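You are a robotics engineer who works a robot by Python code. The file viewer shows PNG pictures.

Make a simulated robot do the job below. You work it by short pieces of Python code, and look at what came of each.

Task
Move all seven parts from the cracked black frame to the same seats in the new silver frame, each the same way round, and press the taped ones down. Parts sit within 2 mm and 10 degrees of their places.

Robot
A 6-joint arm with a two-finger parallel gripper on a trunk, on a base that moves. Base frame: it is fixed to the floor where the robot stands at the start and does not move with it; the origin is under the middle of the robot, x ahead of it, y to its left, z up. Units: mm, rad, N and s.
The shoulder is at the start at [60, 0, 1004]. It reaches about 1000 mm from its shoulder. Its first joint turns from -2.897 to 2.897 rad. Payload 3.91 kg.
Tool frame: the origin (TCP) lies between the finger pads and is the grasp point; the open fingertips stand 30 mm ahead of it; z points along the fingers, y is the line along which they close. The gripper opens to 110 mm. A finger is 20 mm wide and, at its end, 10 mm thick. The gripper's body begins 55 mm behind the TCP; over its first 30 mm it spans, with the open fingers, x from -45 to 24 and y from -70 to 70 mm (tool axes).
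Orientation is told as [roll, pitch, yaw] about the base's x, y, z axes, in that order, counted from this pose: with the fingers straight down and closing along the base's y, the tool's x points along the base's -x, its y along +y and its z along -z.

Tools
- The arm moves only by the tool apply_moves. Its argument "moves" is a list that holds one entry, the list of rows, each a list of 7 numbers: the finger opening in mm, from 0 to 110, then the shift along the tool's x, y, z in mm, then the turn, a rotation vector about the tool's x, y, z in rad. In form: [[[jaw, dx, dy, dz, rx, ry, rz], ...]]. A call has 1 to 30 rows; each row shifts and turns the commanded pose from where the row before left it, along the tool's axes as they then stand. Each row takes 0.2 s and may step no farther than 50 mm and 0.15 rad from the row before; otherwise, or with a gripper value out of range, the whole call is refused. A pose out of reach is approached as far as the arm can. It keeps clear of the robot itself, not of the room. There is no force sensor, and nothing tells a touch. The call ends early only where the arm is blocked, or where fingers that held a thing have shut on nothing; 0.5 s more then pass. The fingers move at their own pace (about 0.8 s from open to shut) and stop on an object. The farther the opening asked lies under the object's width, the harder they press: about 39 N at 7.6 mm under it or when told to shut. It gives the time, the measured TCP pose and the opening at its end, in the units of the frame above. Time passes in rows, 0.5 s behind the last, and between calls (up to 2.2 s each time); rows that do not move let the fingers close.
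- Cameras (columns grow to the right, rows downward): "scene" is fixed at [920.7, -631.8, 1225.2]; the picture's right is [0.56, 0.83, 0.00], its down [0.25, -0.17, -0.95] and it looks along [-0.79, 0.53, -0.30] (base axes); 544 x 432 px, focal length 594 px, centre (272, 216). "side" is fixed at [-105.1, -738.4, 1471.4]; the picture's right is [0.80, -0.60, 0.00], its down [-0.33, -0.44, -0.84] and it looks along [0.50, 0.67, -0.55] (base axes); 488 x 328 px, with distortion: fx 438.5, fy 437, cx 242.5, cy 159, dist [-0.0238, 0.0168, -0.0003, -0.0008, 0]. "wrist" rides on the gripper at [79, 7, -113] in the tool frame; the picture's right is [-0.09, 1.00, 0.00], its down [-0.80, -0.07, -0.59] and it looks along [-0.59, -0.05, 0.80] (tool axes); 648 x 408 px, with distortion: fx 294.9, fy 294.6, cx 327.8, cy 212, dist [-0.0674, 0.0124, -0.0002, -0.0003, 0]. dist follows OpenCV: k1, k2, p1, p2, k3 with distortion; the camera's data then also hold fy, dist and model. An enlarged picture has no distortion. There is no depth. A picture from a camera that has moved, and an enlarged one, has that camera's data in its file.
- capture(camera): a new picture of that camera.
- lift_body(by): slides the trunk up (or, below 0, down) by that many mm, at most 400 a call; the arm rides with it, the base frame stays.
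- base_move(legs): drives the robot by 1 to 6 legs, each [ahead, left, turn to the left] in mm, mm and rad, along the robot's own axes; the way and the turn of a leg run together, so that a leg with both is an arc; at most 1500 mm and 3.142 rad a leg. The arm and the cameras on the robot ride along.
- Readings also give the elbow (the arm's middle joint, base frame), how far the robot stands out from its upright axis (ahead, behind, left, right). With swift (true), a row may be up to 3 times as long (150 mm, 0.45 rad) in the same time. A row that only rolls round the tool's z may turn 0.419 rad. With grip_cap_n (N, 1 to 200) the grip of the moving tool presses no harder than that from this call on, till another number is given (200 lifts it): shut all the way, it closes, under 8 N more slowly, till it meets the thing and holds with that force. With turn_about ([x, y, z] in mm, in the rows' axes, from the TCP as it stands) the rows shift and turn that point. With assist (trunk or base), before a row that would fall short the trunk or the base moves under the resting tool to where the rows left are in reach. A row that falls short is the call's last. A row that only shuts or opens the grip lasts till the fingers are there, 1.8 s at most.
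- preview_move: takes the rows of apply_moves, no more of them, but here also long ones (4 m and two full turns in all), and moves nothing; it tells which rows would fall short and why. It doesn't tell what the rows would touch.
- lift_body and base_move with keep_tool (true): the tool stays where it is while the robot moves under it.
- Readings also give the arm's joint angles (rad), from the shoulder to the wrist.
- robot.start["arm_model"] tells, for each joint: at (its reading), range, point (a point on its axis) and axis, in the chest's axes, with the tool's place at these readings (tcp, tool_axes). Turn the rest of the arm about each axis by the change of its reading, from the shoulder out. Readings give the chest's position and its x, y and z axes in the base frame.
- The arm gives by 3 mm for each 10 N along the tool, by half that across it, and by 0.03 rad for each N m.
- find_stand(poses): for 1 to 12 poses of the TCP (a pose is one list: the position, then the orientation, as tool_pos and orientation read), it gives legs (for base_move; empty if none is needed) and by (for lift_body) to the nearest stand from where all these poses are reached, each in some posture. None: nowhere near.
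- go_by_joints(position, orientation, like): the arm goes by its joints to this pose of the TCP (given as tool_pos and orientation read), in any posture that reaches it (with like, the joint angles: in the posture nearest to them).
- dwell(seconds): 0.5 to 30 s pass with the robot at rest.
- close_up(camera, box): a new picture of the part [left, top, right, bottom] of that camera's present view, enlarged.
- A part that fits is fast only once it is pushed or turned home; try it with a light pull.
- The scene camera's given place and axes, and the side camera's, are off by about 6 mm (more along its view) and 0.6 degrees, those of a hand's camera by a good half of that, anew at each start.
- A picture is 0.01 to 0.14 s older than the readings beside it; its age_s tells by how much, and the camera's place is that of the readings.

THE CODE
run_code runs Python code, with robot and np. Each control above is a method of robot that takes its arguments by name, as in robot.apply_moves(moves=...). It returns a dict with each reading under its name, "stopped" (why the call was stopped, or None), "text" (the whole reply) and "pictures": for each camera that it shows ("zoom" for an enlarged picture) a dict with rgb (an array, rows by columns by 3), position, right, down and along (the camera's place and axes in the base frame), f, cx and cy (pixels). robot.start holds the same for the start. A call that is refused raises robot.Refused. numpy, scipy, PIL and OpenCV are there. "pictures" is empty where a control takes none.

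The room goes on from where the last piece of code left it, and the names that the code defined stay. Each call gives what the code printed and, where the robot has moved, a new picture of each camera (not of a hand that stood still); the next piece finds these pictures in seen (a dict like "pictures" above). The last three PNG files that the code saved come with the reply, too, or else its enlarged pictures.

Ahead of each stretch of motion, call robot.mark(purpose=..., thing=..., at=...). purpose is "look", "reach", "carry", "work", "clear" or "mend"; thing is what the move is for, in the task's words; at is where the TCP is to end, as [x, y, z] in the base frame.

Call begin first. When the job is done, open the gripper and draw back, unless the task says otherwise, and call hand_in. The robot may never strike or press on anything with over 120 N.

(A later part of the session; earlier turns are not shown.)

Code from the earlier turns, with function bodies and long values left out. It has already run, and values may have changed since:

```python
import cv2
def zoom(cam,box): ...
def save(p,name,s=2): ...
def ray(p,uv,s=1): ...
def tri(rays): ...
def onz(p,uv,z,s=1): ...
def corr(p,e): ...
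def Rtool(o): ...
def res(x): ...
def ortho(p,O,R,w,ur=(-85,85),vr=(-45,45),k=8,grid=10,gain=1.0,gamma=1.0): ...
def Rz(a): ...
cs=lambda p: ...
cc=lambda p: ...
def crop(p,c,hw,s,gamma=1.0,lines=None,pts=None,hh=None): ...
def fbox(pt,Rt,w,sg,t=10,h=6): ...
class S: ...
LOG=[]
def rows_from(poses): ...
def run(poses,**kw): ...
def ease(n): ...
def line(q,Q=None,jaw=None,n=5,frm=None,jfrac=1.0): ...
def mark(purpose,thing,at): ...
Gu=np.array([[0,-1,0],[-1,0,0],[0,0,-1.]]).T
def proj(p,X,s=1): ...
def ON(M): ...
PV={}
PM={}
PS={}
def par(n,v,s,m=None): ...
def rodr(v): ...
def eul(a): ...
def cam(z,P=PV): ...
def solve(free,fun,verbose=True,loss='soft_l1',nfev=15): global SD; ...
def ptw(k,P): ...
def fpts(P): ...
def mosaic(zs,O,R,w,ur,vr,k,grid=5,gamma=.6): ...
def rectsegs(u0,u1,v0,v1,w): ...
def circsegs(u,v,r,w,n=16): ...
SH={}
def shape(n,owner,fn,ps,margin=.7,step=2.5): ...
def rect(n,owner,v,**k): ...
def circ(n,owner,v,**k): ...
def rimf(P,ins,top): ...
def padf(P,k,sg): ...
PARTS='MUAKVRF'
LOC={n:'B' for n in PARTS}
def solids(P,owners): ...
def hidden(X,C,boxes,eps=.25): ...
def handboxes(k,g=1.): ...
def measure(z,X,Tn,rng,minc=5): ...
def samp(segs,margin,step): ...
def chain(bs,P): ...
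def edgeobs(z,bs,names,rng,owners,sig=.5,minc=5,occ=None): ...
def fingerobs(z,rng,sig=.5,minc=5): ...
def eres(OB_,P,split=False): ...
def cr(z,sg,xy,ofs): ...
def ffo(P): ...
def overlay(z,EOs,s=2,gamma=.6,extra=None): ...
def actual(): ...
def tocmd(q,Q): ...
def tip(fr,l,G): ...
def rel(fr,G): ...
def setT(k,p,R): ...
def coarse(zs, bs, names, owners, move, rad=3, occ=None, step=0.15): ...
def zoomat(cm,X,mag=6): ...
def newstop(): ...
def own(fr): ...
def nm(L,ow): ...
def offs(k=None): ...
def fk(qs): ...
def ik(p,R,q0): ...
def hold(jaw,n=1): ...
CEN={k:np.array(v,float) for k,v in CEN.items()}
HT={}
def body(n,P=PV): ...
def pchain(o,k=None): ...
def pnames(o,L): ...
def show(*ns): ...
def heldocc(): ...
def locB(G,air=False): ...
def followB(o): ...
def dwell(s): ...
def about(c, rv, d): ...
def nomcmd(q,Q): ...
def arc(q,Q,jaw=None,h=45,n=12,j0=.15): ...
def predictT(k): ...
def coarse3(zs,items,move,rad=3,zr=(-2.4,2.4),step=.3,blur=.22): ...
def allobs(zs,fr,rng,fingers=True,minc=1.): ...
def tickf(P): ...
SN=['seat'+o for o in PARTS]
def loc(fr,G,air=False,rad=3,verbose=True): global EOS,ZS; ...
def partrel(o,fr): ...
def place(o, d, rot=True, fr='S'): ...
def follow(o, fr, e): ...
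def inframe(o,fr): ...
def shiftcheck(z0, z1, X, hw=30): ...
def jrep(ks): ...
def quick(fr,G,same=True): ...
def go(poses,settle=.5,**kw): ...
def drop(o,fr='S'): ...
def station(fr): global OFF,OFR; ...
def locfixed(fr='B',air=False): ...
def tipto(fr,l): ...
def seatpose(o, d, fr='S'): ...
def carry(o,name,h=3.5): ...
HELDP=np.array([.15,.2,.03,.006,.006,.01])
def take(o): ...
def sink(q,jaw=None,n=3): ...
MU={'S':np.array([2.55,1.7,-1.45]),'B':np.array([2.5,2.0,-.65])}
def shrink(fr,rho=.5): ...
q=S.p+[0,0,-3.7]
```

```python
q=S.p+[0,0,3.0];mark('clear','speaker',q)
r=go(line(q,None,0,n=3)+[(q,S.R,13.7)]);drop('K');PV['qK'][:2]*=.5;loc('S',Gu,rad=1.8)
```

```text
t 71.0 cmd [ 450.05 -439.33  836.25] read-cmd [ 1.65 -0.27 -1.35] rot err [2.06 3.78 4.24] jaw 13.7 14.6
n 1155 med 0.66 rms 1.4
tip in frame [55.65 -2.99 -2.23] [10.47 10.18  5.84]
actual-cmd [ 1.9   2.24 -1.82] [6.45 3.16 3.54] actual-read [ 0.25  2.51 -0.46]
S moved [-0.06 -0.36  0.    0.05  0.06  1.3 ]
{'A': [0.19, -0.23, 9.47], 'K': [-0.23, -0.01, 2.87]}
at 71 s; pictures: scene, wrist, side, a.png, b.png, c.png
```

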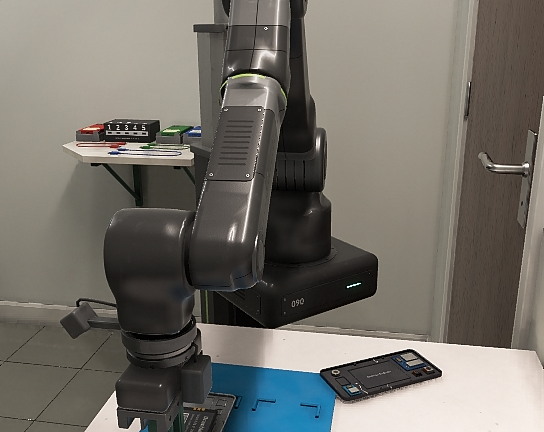

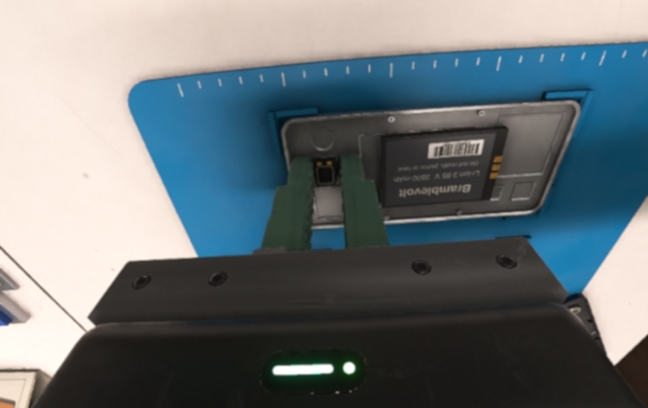

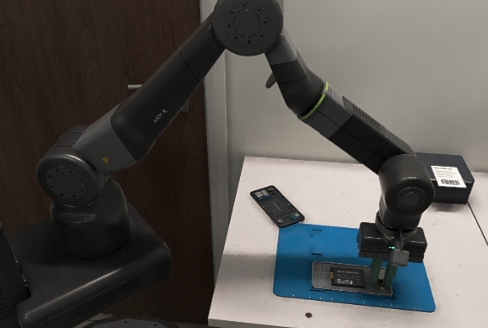

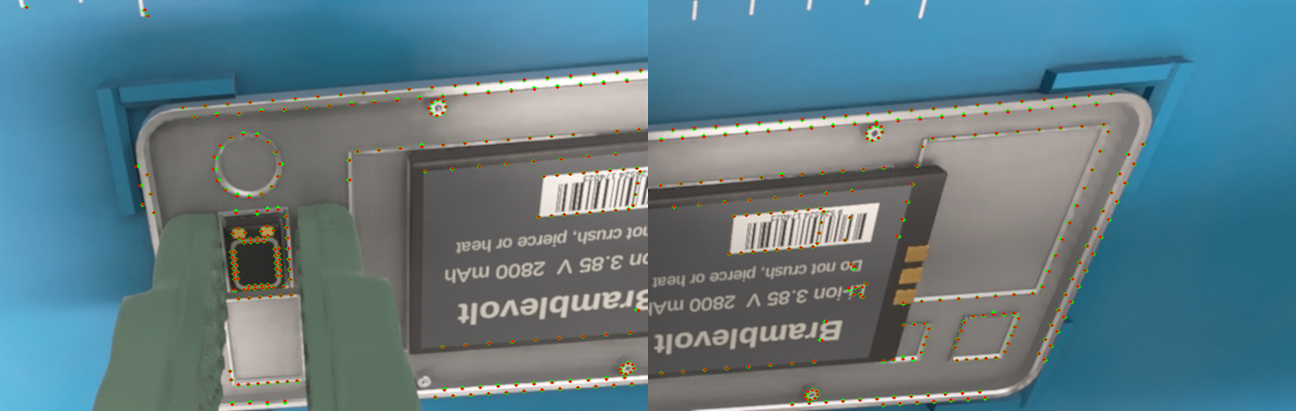

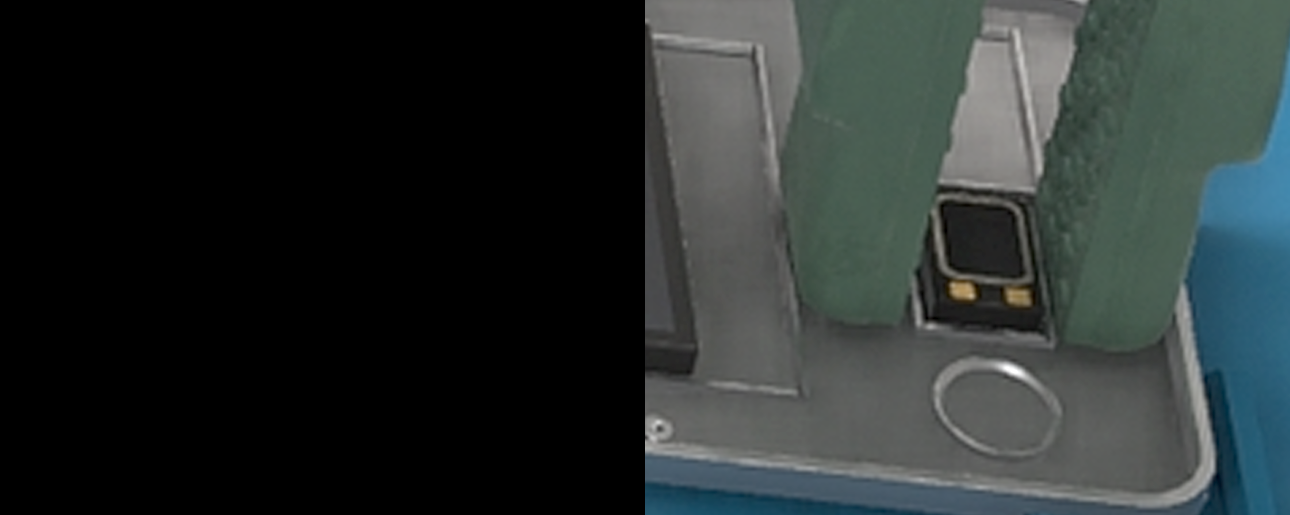

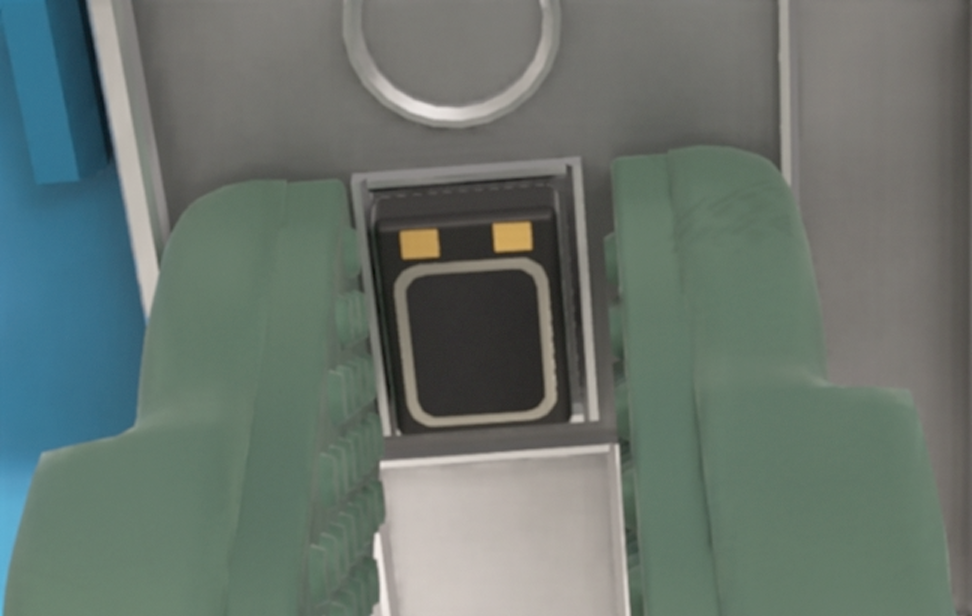

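```python
PV['qA']=np.array([-11.5,0,1,0,0,0.]);PV['qA'][2]=1
mark('mend','battery',tip('S',[-6,0,0],Gu)[0])
r=go(line(S.p+[0,0,7],None,13.7,n=3),settle=0)
def probe(jaw,d,n,**kw):
    for i in range(n):
        ps=[(S.p+np.array(d,float),S.R,jaw)];r=robot.apply_moves(moves=[rows_from(ps)],**kw);S.p,S.jaw=ps[0][0],jaw;print('  ',r['time'],r['grip_width'],r['stopped'])
O,R=body('S')
probe(22,R@[-2,0,.6],6,grip_cap_n=1)
dwell(.5)
save(zoomat('side',O,6),'a.png',2.5);save(zoomat('wrist',O+R@[57,-4,0],6),'b.png',1.5);save(zoomat('scene',O+R@[-30,0,0],6),'c.png',2)
```

```text
t 71.8 cmd [ 450.05 -439.33  843.25] read-cmd [ 0.95  0.03 -1.65] rot err [2.77 4.49 4.24] jaw 13.7 14.5
   72.6 22.2 None
   73.1 22.2 None
   73.6 22.2 None
   74.1 22.2 None
   74.6 22.2 None
   75.1 22.2 None
75.6 [443.6, -430.1, 846.9] 22.2
at 76 s; pictures: scene, wrist, side, a.png, b.png, c.png
```

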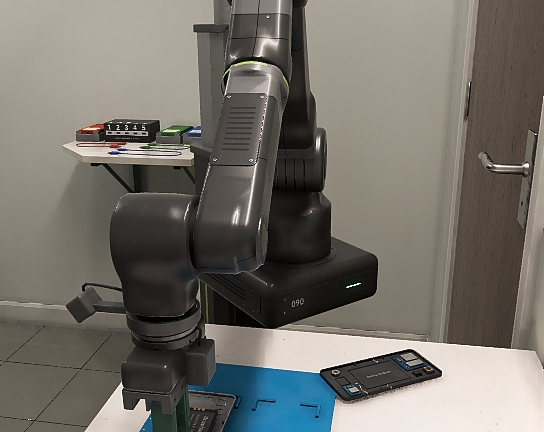

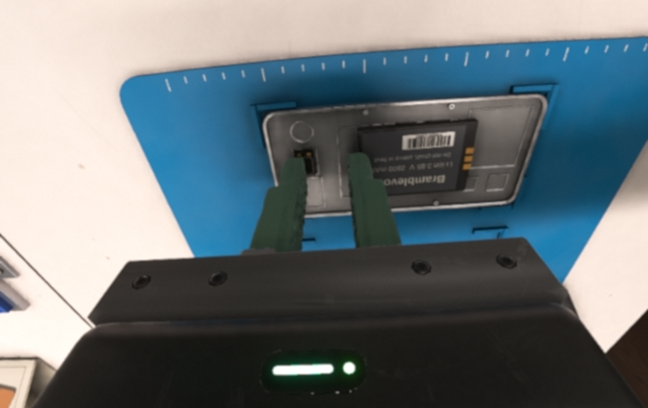

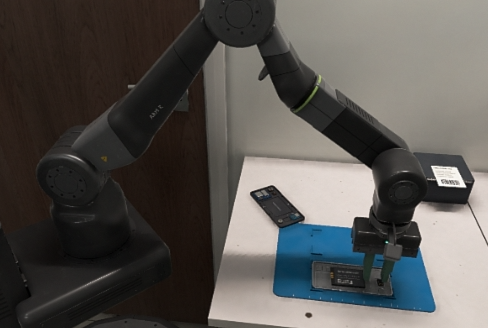

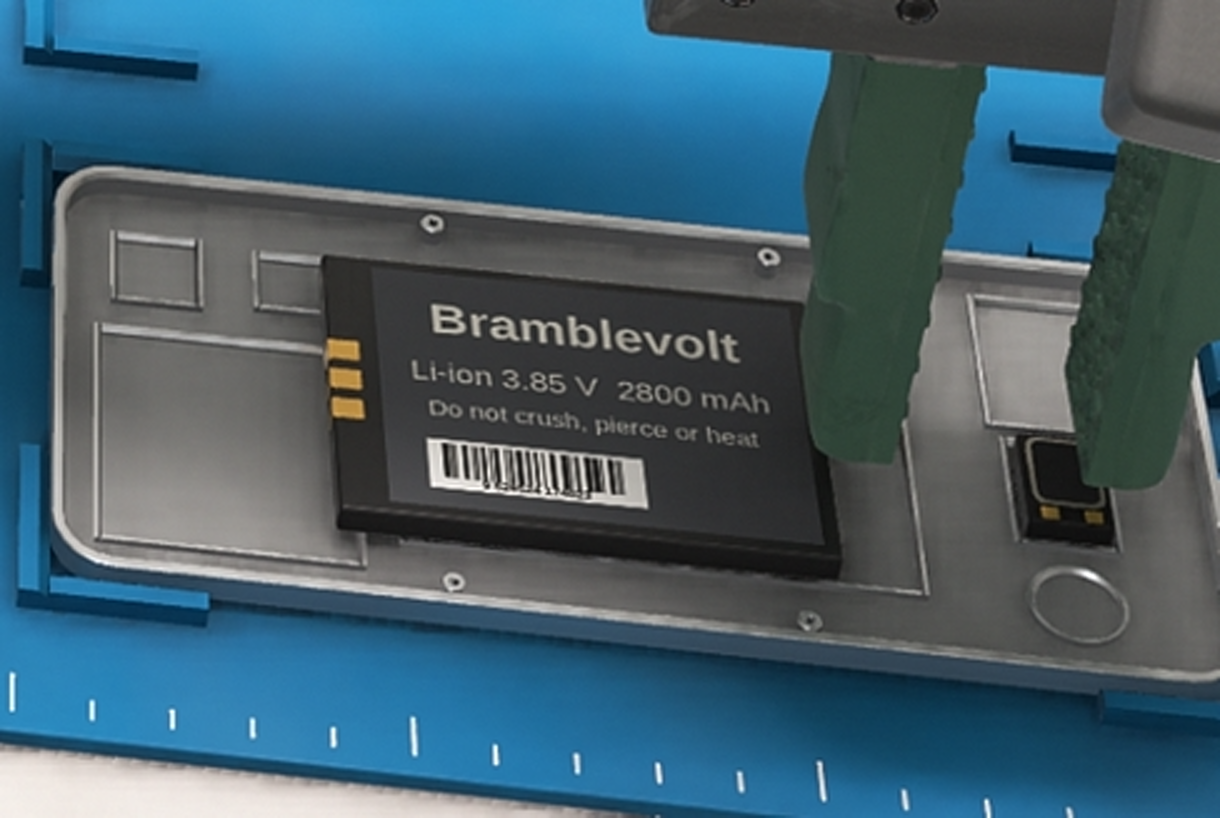

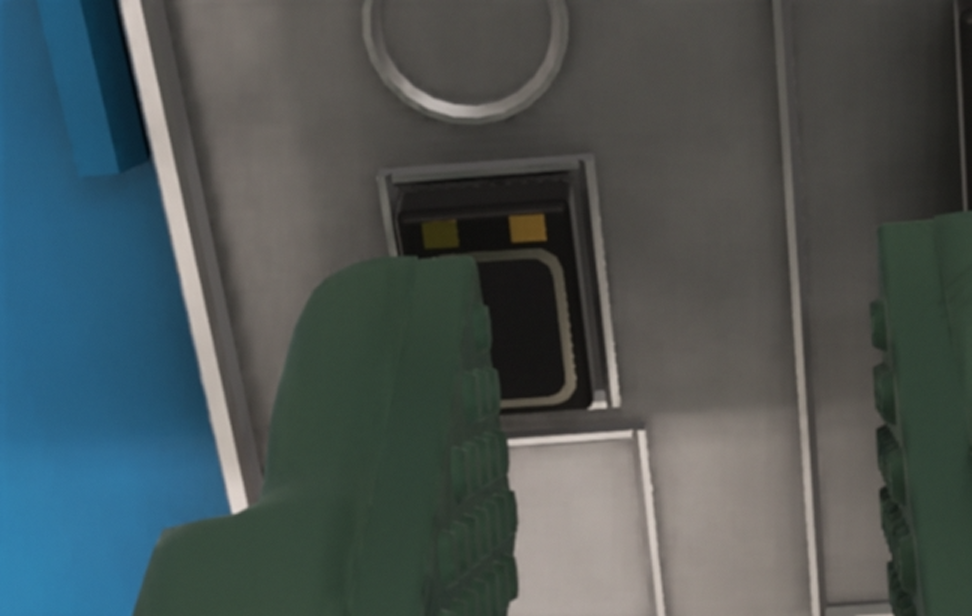

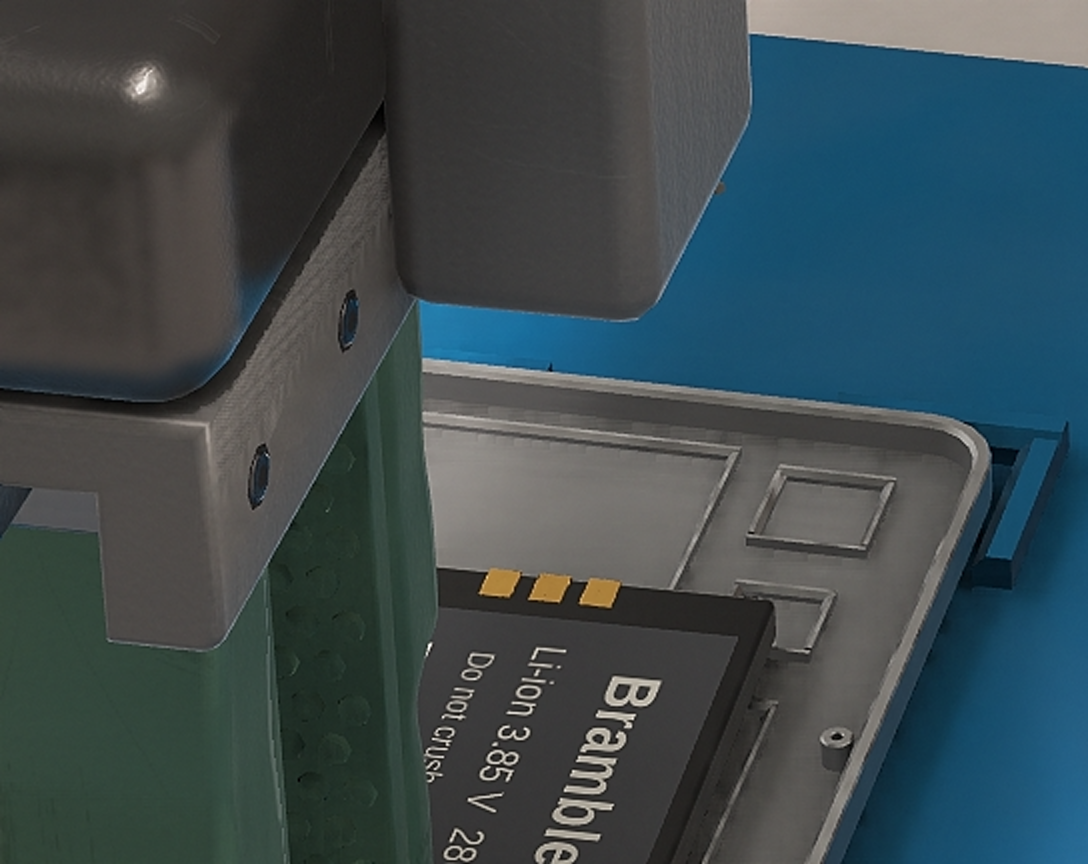

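```python
import inspect
FREE=set('A')
def setpri(ow):
    for o in ow:
        if o in FREE: PM['q'+o]=PV['q'+o].copy();PS['q'+o]=np.array([1,1,.5,.02,.02,.05])
        else: PV['q'+o]=PV['q'+o]*[1,1,0,0,0,1];PM['q'+o]=PV['q'+o].copy();PS['q'+o]=np.array([.15,.15,.01,.0005,.0005,.015])
def loc(fr,G,air=False,rad=3,verbose=True):
    k=len(LOG);O,R=body(fr);ow=own(fr);T='T%d'%k;B0=PV[fr].copy();p,Q=actual()
    zf=[zoomat('scene',O,4.2),zoomat('side',O)] if fr=='B' else [zoomat('scene',O+R@[-30,0,0]),zoomat('side',O+R@[0,-8,0],5)]
    if abs(G[0,1])>.7: zs=[zoomat('wrist',O+R@[u,0 if fr=='B' else -17,0],3.1 if fr=='B' else 2.6) for u in (44,-42)]
    else: zs=[zoomat('wrist',O+R@[u,0 if fr=='B' else -11,0],3.0) for u in (25,-45)]
    zs.append(zoomat('wrist',p+Q@[0,0,30],6))
    PM[fr]=PV[fr].copy();PS[fr]=np.array([2,2,2,.03,.03,.03] if air else ([1,1,.1,.003,.001,.02] if fr=='B' else [.3,.3,.01,.0002,.0002,.005]))
    setpri(ow)
    keep=lambda L:[o for o in L if o['bs'][0]==fr]
    coarse3(zf,keep(allobs(zf,fr,2,False,-1)),fr,rad if fr=='B' else .9,(-2.4,2.4) if air else (0,0),step=.3 if air else .15)
    for rng in (4,3,3):
        EO=keep(allobs(zf,fr,rng,False));solve([fr],lambda P:eres(EO,P)*min(1,2/rng),verbose=False,nfev=5)
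    coarse3(zs+zf,allobs(zs+zf,fr,2,True,-1),T,rad)
    PM[T]=PV[T].copy();PS[T]=np.array([1,1,1,.003,.003,.004])
    for rng in (5,4,3):
        EO=allobs(zs+zf,fr,rng);solve([T]+['q'+o for o in ow+own('H')],lambda P:eres(EO,P)*min(1,1.5/rng),verbose=False,nfev=4)
    for rng in (3,2):
        EO=allobs(zs+zf,fr,rng);solve([T,fr]+['q'+o for o in ow+own('H')],lambda P:eres(EO,P),verbose=rng==2,nfev=5)
    print('tip in frame',*rel(fr,G));offs();print(fr,'moved',(PV[fr]-B0)*[1,1,1,1e3,1e3,1e3],'in holder' if fr=='S' else '',(PV['S'][:3]-PV['X'][:3])@body('X')[1] if fr=='S' else '')
    print({o:list(np.round(PV['q'+o][[0,1,5]]*[1,1,1e3],2).tolist()) for o in ow})
    for o in ow:
        if o in FREE:show('q'+o)
    for o in own('H'): show('q'+o);print('held',o,'vs seat',*partrel(o,fr))
    global ZS,EOS
    ZS,EOS=zs+zf,EO
    save(np.hstack([overlay(z,EO,1,.7) for z in zs[:2]]),'a.png',1)
    c=p+Q@[0,0,30];save(np.hstack([crop(cam(z),proj(cam(z),c),hw,650/2/hw,.7,hh=hw*.8)[:515,:645] for z,hw in zip(zf,(110,85))]),'b.png',1)
    save((255*(zs[2]['rgb']/255.)**.7),'c.png',1.5)
station('S');predictT(len(LOG))
PV['qA']=np.array([-11,0,.55,0,.019,0.]);O,R=body('S')
zf=[zoomat('scene',O+R@[-30,0,0]),zoomat('side',O+R@[0,-8,0],5)]
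d=coarse3(zf,[o for o in allobs(zf,'S',2,False,-1) if 'qA' in o['bs']],'qA',3,(0,0),.15);PV['qA'][:3]+=R.T@d-d;print(PV['qA'])
PV['qK'][:]=0
loc('S',Gu)
```

```text
[-10.15  -1.06   0.55   0.     0.02   0.  ]
n 1369 med 0.73 rms 1.48
tip in frame [44.33 -2.53  9.26] [ 5.72 -0.64  2.14]
actual-cmd [ 2.46  2.34 -0.91] [-4.53 -1.05 -1.96] actual-read [ 0.43  1.59 -0.96]
S moved [-0.07 -0.03  0.02 -0.05  0.06 -1.76] in holder [ 0.77 -0.8  -0.05]
{'A': [-10.26, -0.76, 21.06], 'K': [-0.26, -0.03, 1.54]}
qA [-10.26  -0.76   0.85  -3.61  12.94  21.06] +- [0.03 0.03 0.05 1.72 1.75 0.92]
at 76 s; pictures: a.png, b.png, c.png
```

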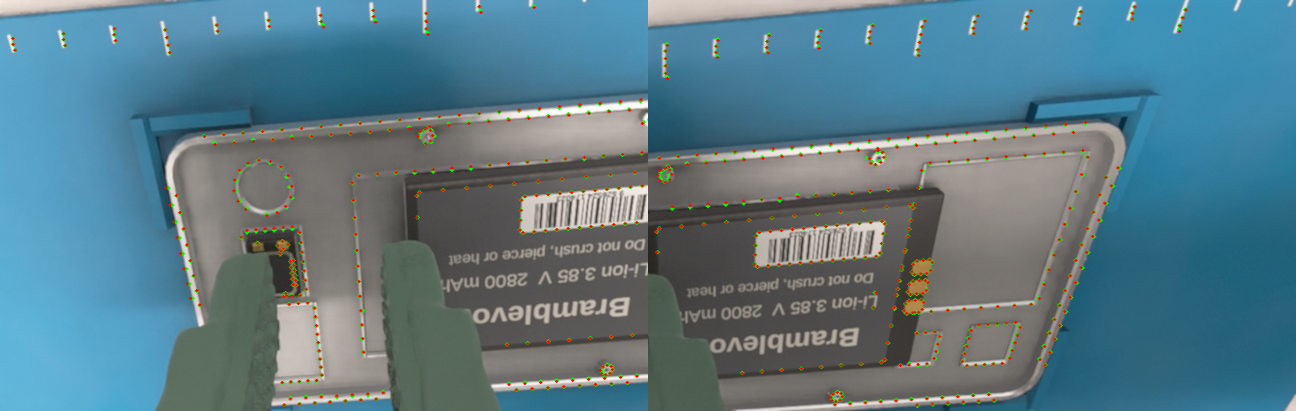

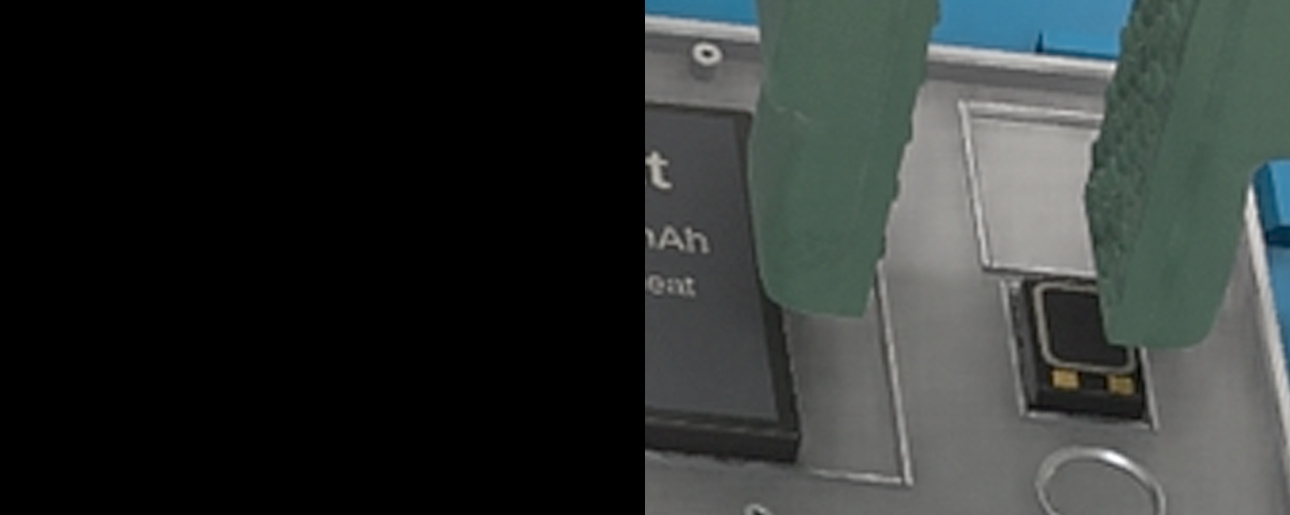

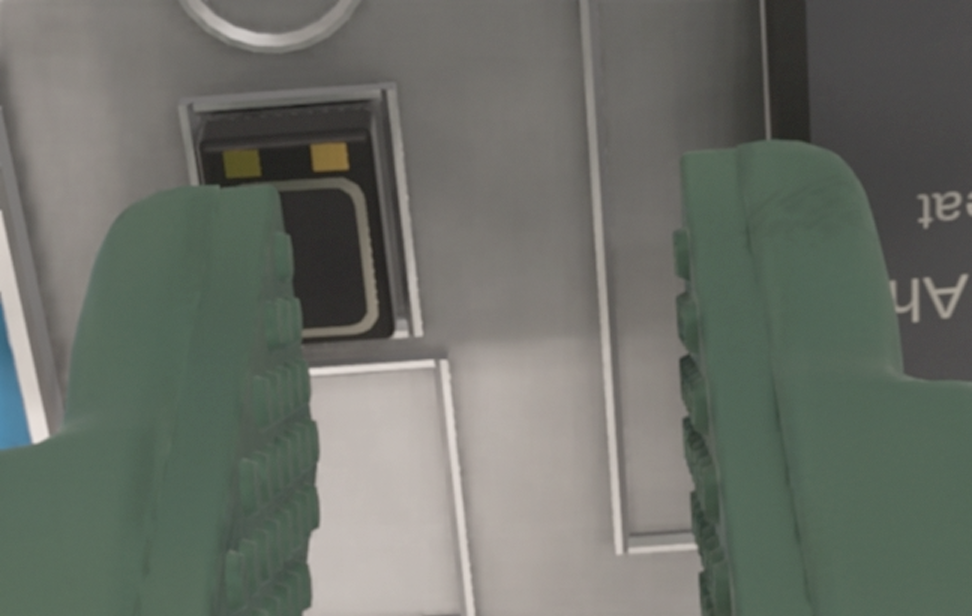

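```python
_measure=measure
def measure(z,X,Tn,rng,minc=5,ridge=False):
    if not ridge:return _measure(z,X,Tn,rng,minc)
    q=cam(z);uv=proj(q,X);t=proj(q,X+Tn*.1)-uv;t/=np.linalg.norm(t,axis=1)[:,None];n=np.stack([-t[:,1],t[:,0]],1)
    H,W=z['rgb'].shape[:2];s=np.arange(-rng-6,rng+6.01,.5);G=(uv[:,None]+s[None,:,None]*n[:,None]).astype(np.float32)
    pr=cv2.remap(np.asarray(z['rgb'],np.float32)[...,0],G[...,0],G[...,1],cv2.INTER_LINEAR);lo=np.median(pr,1)[:,None];hi=pr.max(1)[:,None]
    w=np.maximum(pr-lo-.3*(hi-lo),0)+1e-9;off=(w*s).sum(1)/w.sum(1);m=rng+7
    ok=((hi-lo)[:,0]>50)&(uv[:,0]>m)&(uv[:,0]<W-m)&(uv[:,1]>m)&(uv[:,1]<H-m)&(minc>0)
    return ok,uv+n*off[:,None],n
def tickf(P): return np.array([[[1.8+10*i,-55.9,-4.2],[1.8+10*i,-55.9+(6 if i%5==2 else 3),-4.2]] for i in range(-12,13)])
shape('tick','mat',tickf,[],1.4,2.)
def edgeobs(z,bs,names,rng,owners,sig=.5,minc=5,occ=None):
    O,R=chain(bs,PV);C=cam(z)['position'];out=[];tp,tR=body('T%d'%z['k']);box=solids(PV,''.join(o for o in owners if o not in FREE or 'q'+o in bs)) if owners is not None else None
    for nme in names:
        sh=SH[nme];segs=sh['fn'](PV);I,T=samp(segs,sh['margin'],sh['step'])
        L=segs[I,0]+(segs[I,1]-segs[I,0])*T[:,None];D=segs[I,1]-segs[I,0];D/=np.linalg.norm(D,axis=1)[:,None]
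        X=L@R.T+O;ok,m,n=measure(z,X,D@R.T,rng,minc,nme=='tick')
        if box is not None: ok&=~hidden(L+[0,0,.1],(C-O)@R,box)
        ok&=~hidden((X-tp)@tR,(C-tp)@tR,handboxes(z['k']),0)
        for ob,bx in (occ or []):
            if ob==bs:continue
            o2,R2=chain(ob,PV);ok&=~hidden((X-o2)@R2,(C-o2)@R2,bx,0)
        if ok.any():out.append(dict(z=z,bs=bs,name=nme,fn=sh['fn'],I=I[ok],T=T[ok],m=m[ok],n=n[ok],sig=sig*sh.get('sig',1)))
    return out
def heldocc():
    return [(pchain(o),solids(PV,o)[:-4]+np.array([-1,1,-1,1,-.5,.5])) for o in PARTS if LOC[o]=='H' or o in FREE]
predictT(len(LOG));PV['S'][5]=PV['X'][5];loc('S',Gu)
mark('work','speaker',tip('S',[50.2,-3,-.3],Gu)[0])
r=go(sink(tipto('S',[52.0,-3,-.3])+shrink('S',.3),22,5),grip_cap_n=200);loc('S',Gu,rad=1.8)
```

```text
n 1237 med 0.6 rms 2.31
tip in frame [44.45 -2.39  8.92] [11.01  2.84  5.14]
actual-cmd [ 2.72  2.15 -1.25] [ 1.73 -2.34  2.75] actual-read [ 0.69  1.41 -1.3 ]
S moved [ 0.07 -0.06  0.01  0.05  0.04 -1.01] in holder [ 0.85 -0.79 -0.04]
{'A': [-10.2, -0.66, 22.39], 'K': [-0.2, -0.03, 2.57]}
qA [-10.2   -0.66   0.79   7.94  11.58  22.39] +- [0.03 0.03 0.05 2.16 1.81 0.92]
t 77.2 cmd [ 446.6  -436.29  837.78] read-cmd [-0.3  -0.11  0.62] rot err [-1.44 -2.6   5.18] jaw 22 22.2
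n 1257 med 0.68 rms 2.21
tip in frame [50.91 -3.36  0.75] [11.5   1.85  4.65]
actual-cmd [ 1.52  2.26 -0.33] [ 1.33 -3.43  1.71] actual-read [ 1.82  2.36 -0.96]
S moved [ 0.   -0.09  0.   -0.01 -0.07 -0.54] in holder [ 0.92 -0.85 -0.04]
{'A': [-10.24, -0.46, 20.97], 'K': [-0.3, -0.03, 3.65]}
qA [-10.24  -0.46   0.79  23.45   5.69  20.97] +- [0.03 0.04 0.05 2.35 1.65 0.93]
at 77 s; pictures: scene, wrist, side, a.png, b.png, c.png
```

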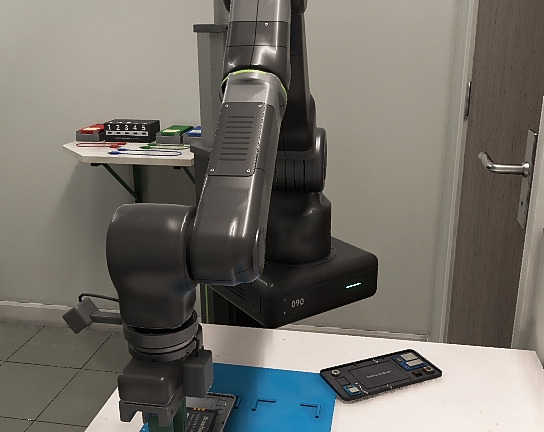

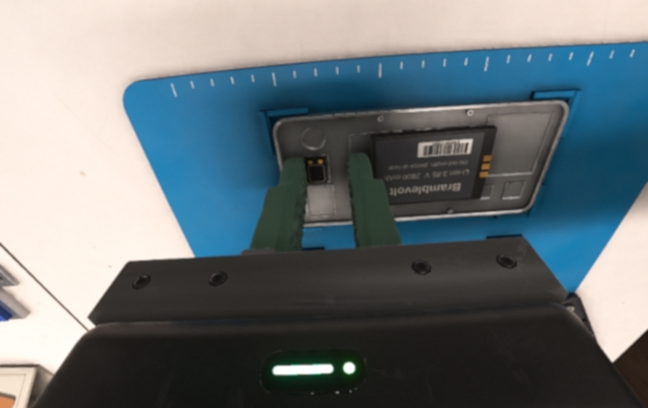

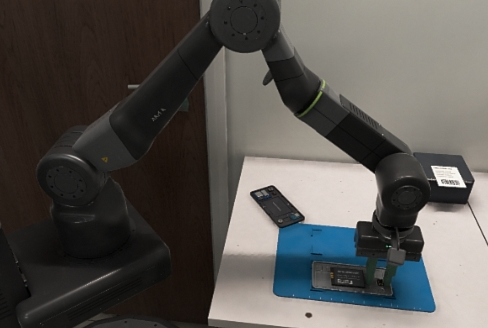

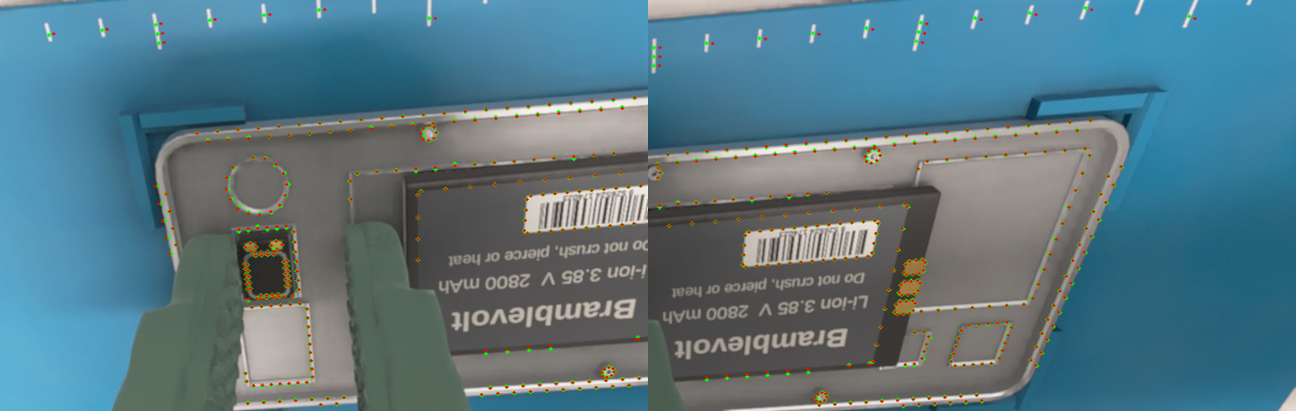

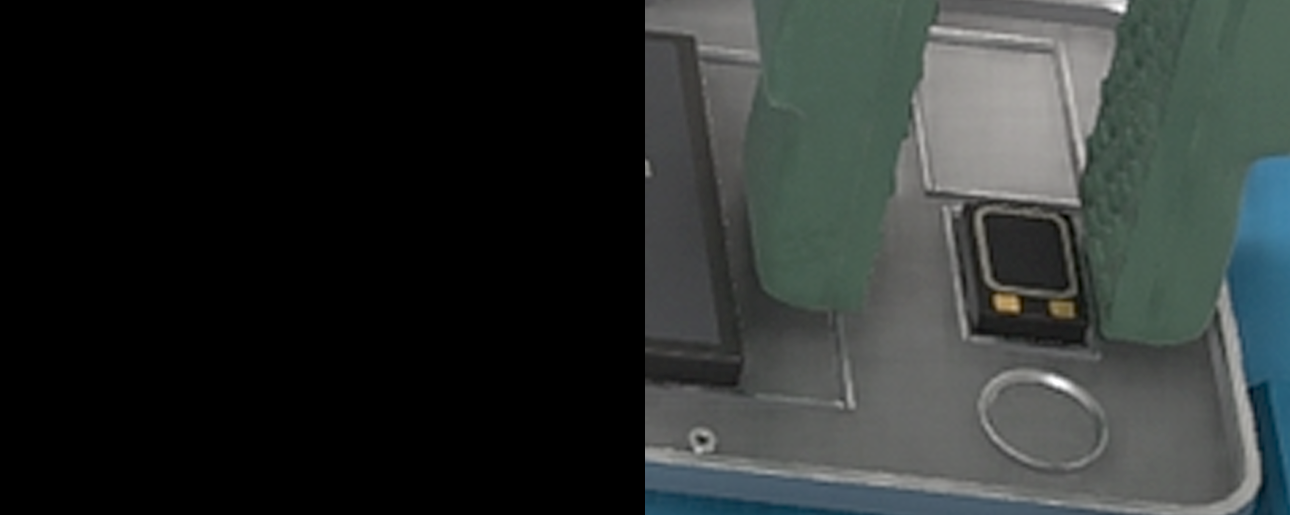

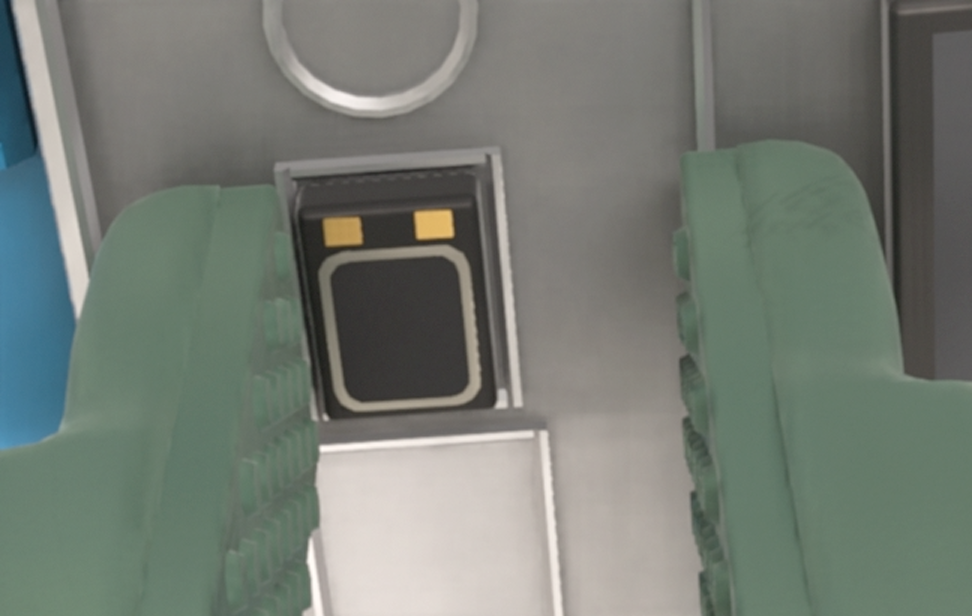

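```python
def refX():
    O,R=body('X');zf=[zoomat('scene',O+R@[-60,-45,0]),zoomat('side',O+R@[0,-20,0],4)]
    PM['X']=PV['X'].copy();PS['X']=np.array([2,2,.01,.0002,.0002,.02]);X0=PV['X'].copy()
    for rng in (4,2):
        EO=[]
        for z in zf:EO+=edgeobs(z,('X',),['tick','tickend'] if rng==2 else ['tick'],rng,None)
        solve(['X'],lambda P:eres(EO,P),nfev=6)
    print('mat moved',(PV['X'][:3]-X0[:3])@R,1000*(PV['X'][5]-X0[5]))
shape('tickend','mat',lambda P:np.array([[[1.7+10*i,v,-4.2],[1.9+10*i,v,-4.2]] for i in range(-12,13) for v in (-55.9,-55.9+(6.07 if i%5==2 else 3.07))]),[],1.4,2.);MATN=['tick','tickend']
refX();PV['qA'][2:5]=[.75,0,.012];predictT(len(LOG));loc('S',Gu,rad=1.8)
def kpic(z,o,hw=10,k=30,w=None):
    O,R=body(LOC[o] if LOC[o]!='H' else 'S');c=CEN[o];return ortho(cam(z),O,R,w if w is not None else -1.7,(round(c[0])-hw,round(c[0])+hw),(round(c[1])-hw-2,round(c[1])+hw+2),k,2,gamma=.7)
save(np.hstack([kpic(ZS[2],'K'),kpic(ZS[2],'K',w=1.3)]),'c.png',1)
```

```text
n 30 med 0.09 rms 0.12
n 74 med 0.12 rms 0.24
mat moved [ 1.33 -0.31  0.  ] -0.08675109984335183
n 1315 med 0.57 rms 1.21
tip in frame [50.96 -3.4   0.87] [9.84 2.08 5.53]
actual-cmd [ 1.62  2.19 -0.21] [ 0.27 -2.14  3.39] actual-read [ 1.92  2.3  -0.83]
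S moved [ 0.02 -0.06  0.    0.   -0.06  0.8 ] in holder [-0.36 -0.57 -0.03]
{'A': [-10.27, -0.41, 22.67], 'K': [-0.24, 0.0, 4.65]}
qA [-10.27  -0.41   0.7   23.6    8.42  22.67] +- [0.03 0.04 0.04 2.38 1.6  0.9 ]
at 77 s; pictures: a.png, b.png, c.png
```

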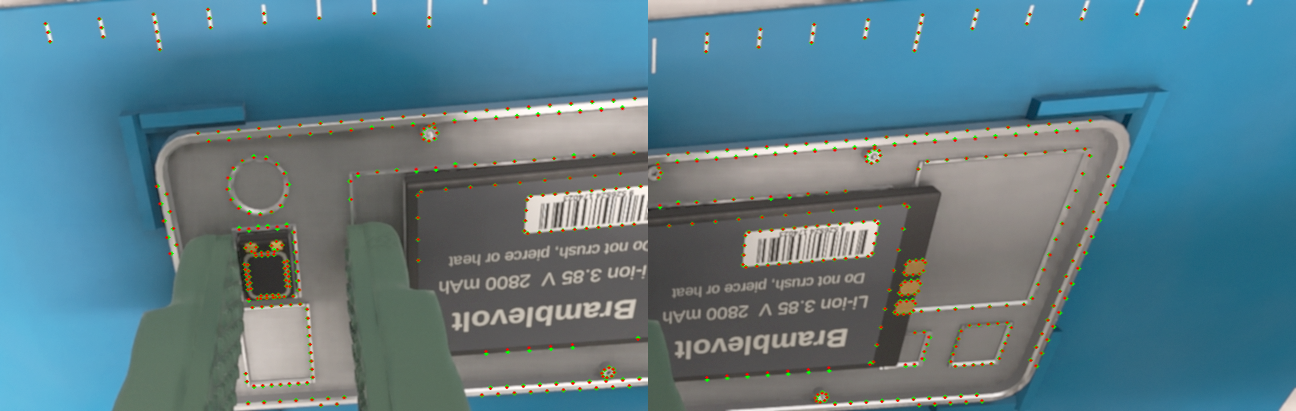

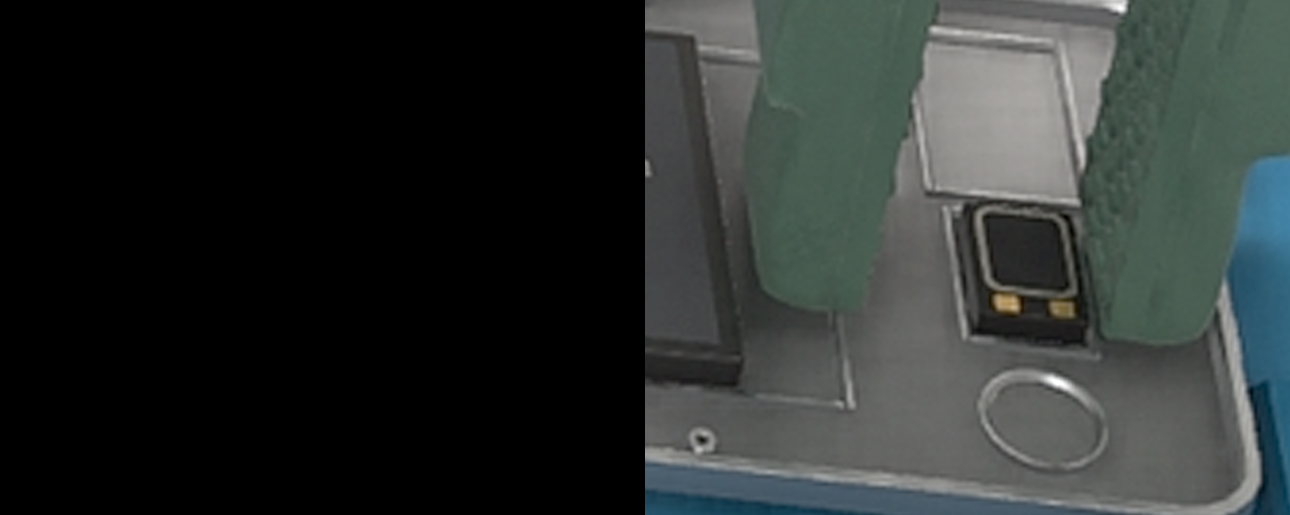

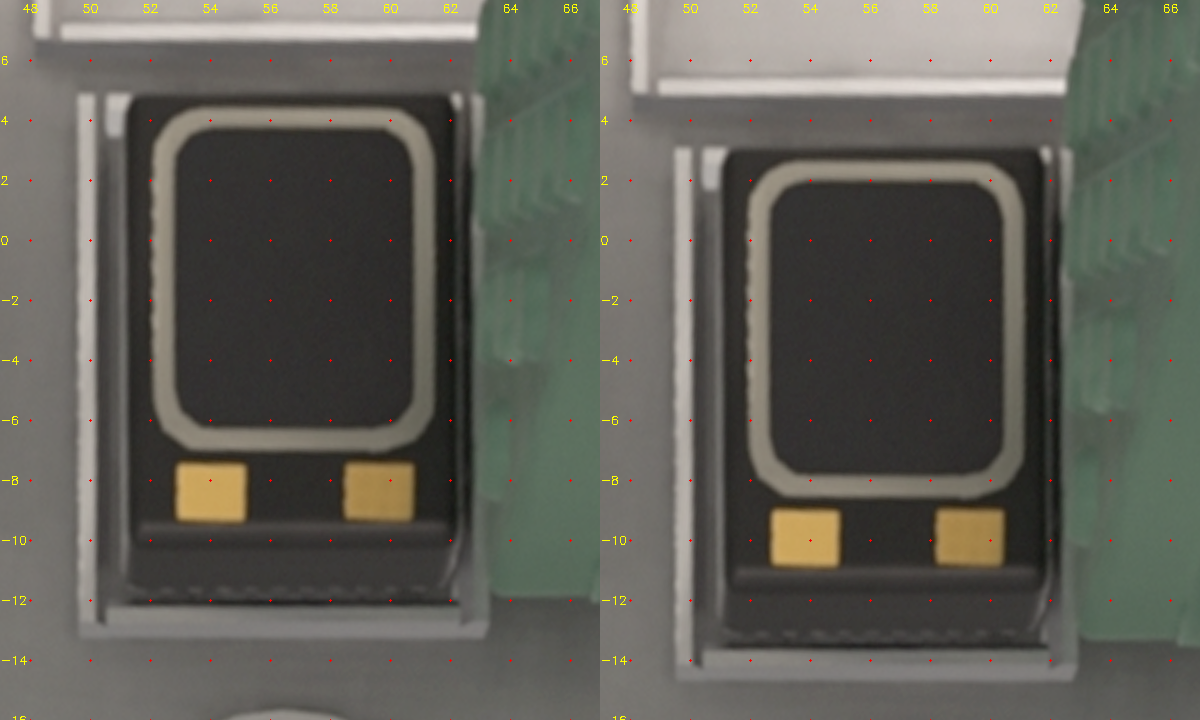

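```python
im0=kpic(ZS[2],'K');Z0=ZS;O0,R0_=body('S')
r=go([(tipto('S',[50.35,-3.4,.2]),S.R,22)]);setT(len(LOG),*(lambda p,R:(p+LOG[-1][0]-LOG[-2][0],R))(*body('T%d'%(len(LOG)-1))));loc('S',Gu,rad=1.2)
save(np.hstack([im0,kpic(ZS[2],'K')]),'c.png',1)
print(shiftcheck(Z0[2],ZS[2],[O0+R0_@[56.5,-7,1.3],O0+R0_@[56.5,-17,-1.7],O0+R0_@[49,8,-1.7]],32))
```

```text
t 78.1 cmd [ 446.17 -435.87  837.11] read-cmd [0.63 0.37 0.09] rot err [-1.44 -2.6   5.18] jaw 22 22.2
n 1304 med 0.49 rms 1.17
tip in frame [51.47 -3.76  0.03] [9.71 2.41 5.05]
actual-cmd [ 2.08  1.36 -0.38] [ 0.36 -1.93  3.33] actual-read [ 1.45  1.   -0.47]
S moved [-0.1   0.21 -0.    0.05 -0.12  0.42] in holder [-0.58 -0.49 -0.04]
{'A': [-10.06, -0.44, 23.5], 'K': [0.08, -0.01, 4.27]}
qA [-10.06  -0.44   0.76  23.28  12.07  23.5 ] +- [0.03 0.04 0.04 2.42 1.57 0.88]
[[1.98 7.62]
 [0.78 7.38]
 [2.28 7.57]]
at 78 s; pictures: scene, wrist, side, a.png, b.png, c.png
```

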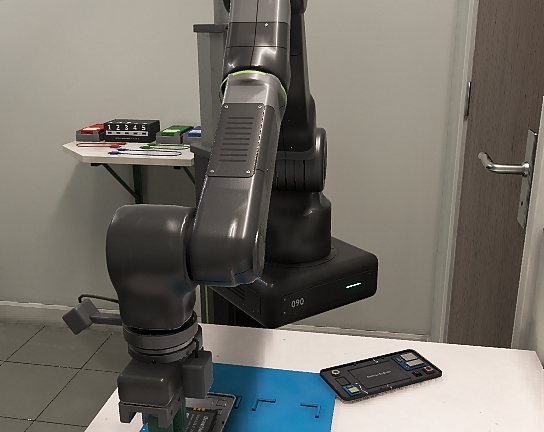

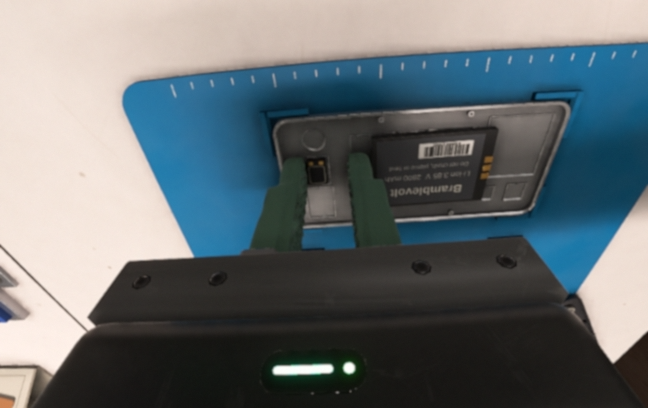

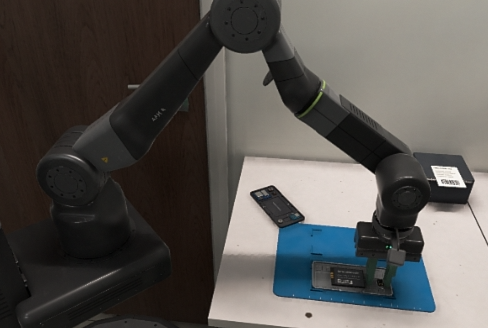

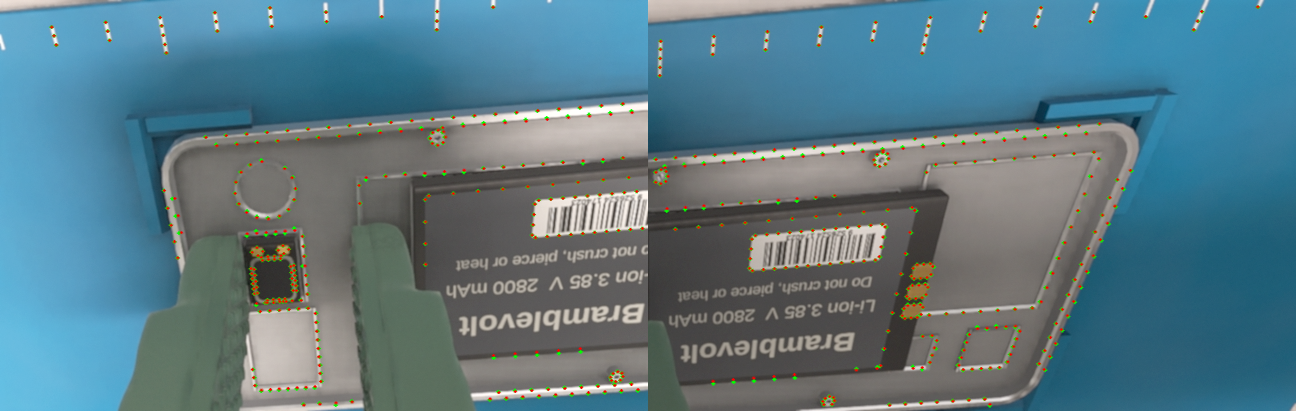

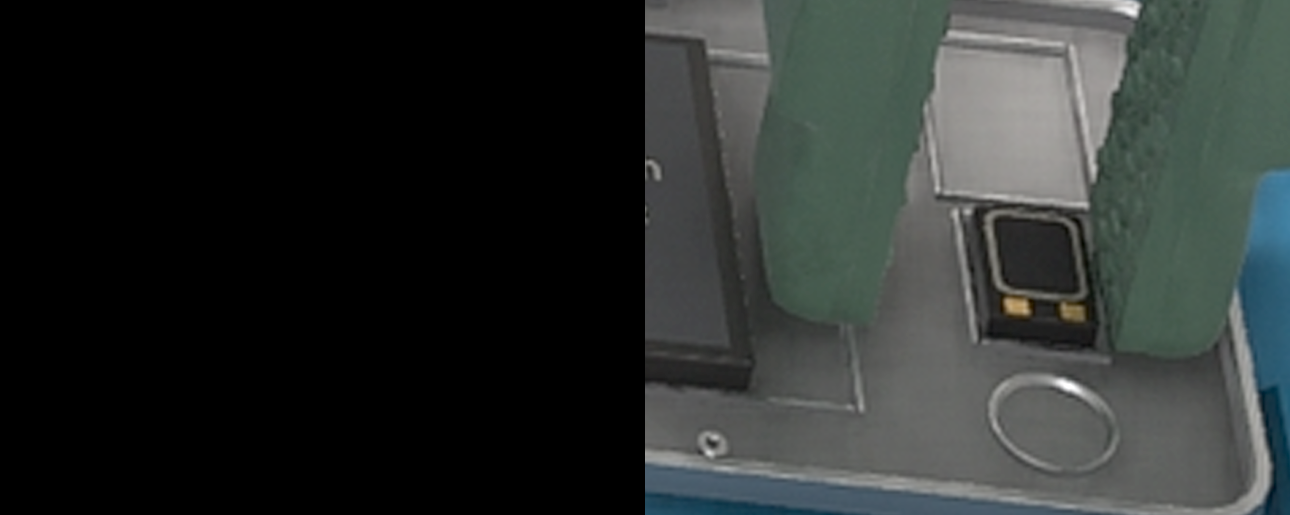

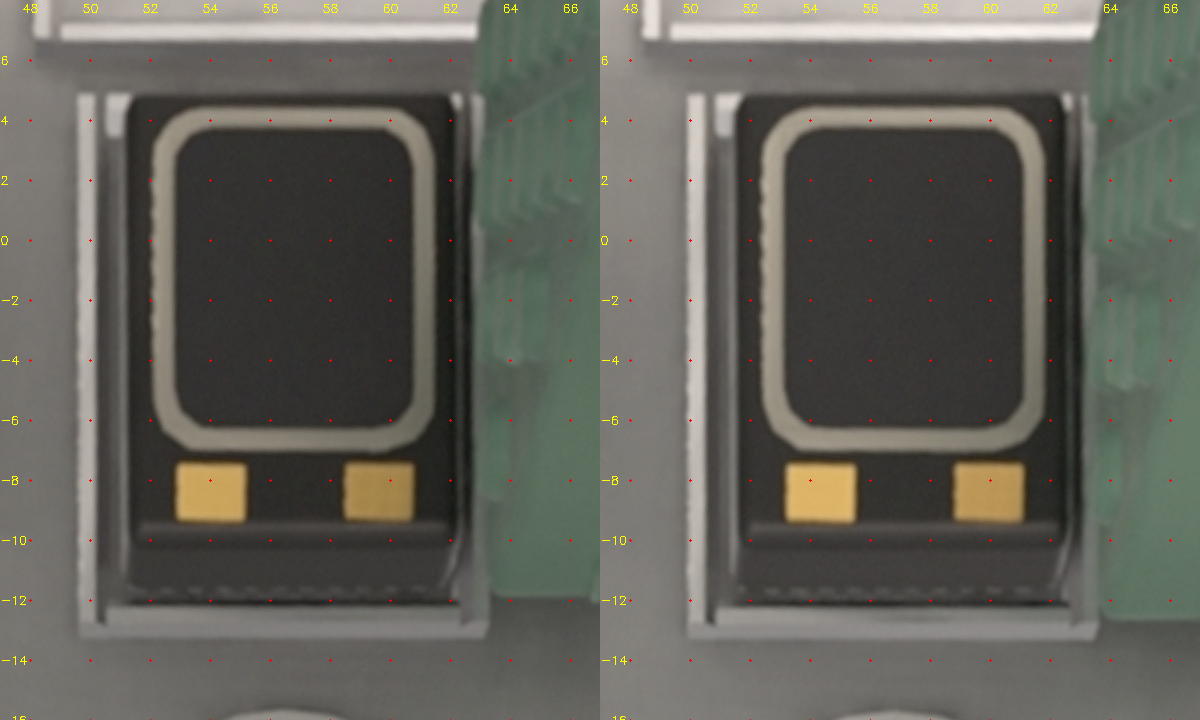

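```python
for o,(c,hu,hv) in dict(K=((56.75,-4.15),6.85,8.8),U=((56.75,18.0),8.7,11.65),A=((4.8,0),33.3,23.1),M=((-50.15,-10.03),17.65,18.65),R=((-59.52,18.72),6.25,6.25),F=((-41.45,18.68),5.25,5.25)).items():
    PV['seat'+o]=np.array([c[0]-hu,c[0]+hu,c[1]-hv,c[1]+hv])
for n in SN:SH[n]['sig']=2.
SH['rimo']['sig']=.7
im0=kpic(ZS[2],'K');Z0=ZS;O0,R0_=body('S')
r=go([(tipto('S',[50.5,-3.76,0]),S.R,22)]);loc('S',Gu,rad=1.5)
save(np.hstack([im0,kpic(ZS[2],'K')]),'c.png',1)
print(shiftcheck(Z0[2],ZS[2],[O0+R0_@[56.5,-7,1.3],O0+R0_@[56.5,-17,-1.7],O0+R0_@[49,8,-1.7]],32),shiftcheck(Z0[4],ZS[4],[O0+R0_@[-10,-10,2.3]],24))
O,R=body('S');save(mosaic(ZS[:2],O,R,-1.7,(-82,84),(-42,42),9,5,1),'b.png',1)
```

```text
t 79.1 cmd [ 445.48 -435.17  837.08] read-cmd [ 0.92  0.27 -0.88] rot err [-1.44 -2.6   5.18] jaw 22 22.3
n 1254 med 0.47 rms 1.1
tip in frame [50.6  -3.13 -0.89] [9.41 0.07 4.56]
actual-cmd [ 2.48  1.83 -1.27] [-1.33 -3.32  2.84] actual-read [ 1.56  1.56 -0.39]
S moved [-0.08  0.05  0.01  0.08  0.15 -0.  ] in holder [-0.67 -0.51 -0.03]
{'A': [-10.05, -0.38, 21.66], 'K': [0.12, 0.01, 1.01]}
qA [-10.05  -0.38   0.77  27.77   7.35  21.66] +- [0.03 0.04 0.04 2.34 1.57 0.91]
[[-3.27 -1.31]
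 [-0.47  0.32]
 [-8.87  0.4 ]] [[-0.28 -0.23]]
at 79 s; pictures: scene, wrist, side, a.png, c.png, b.png
```

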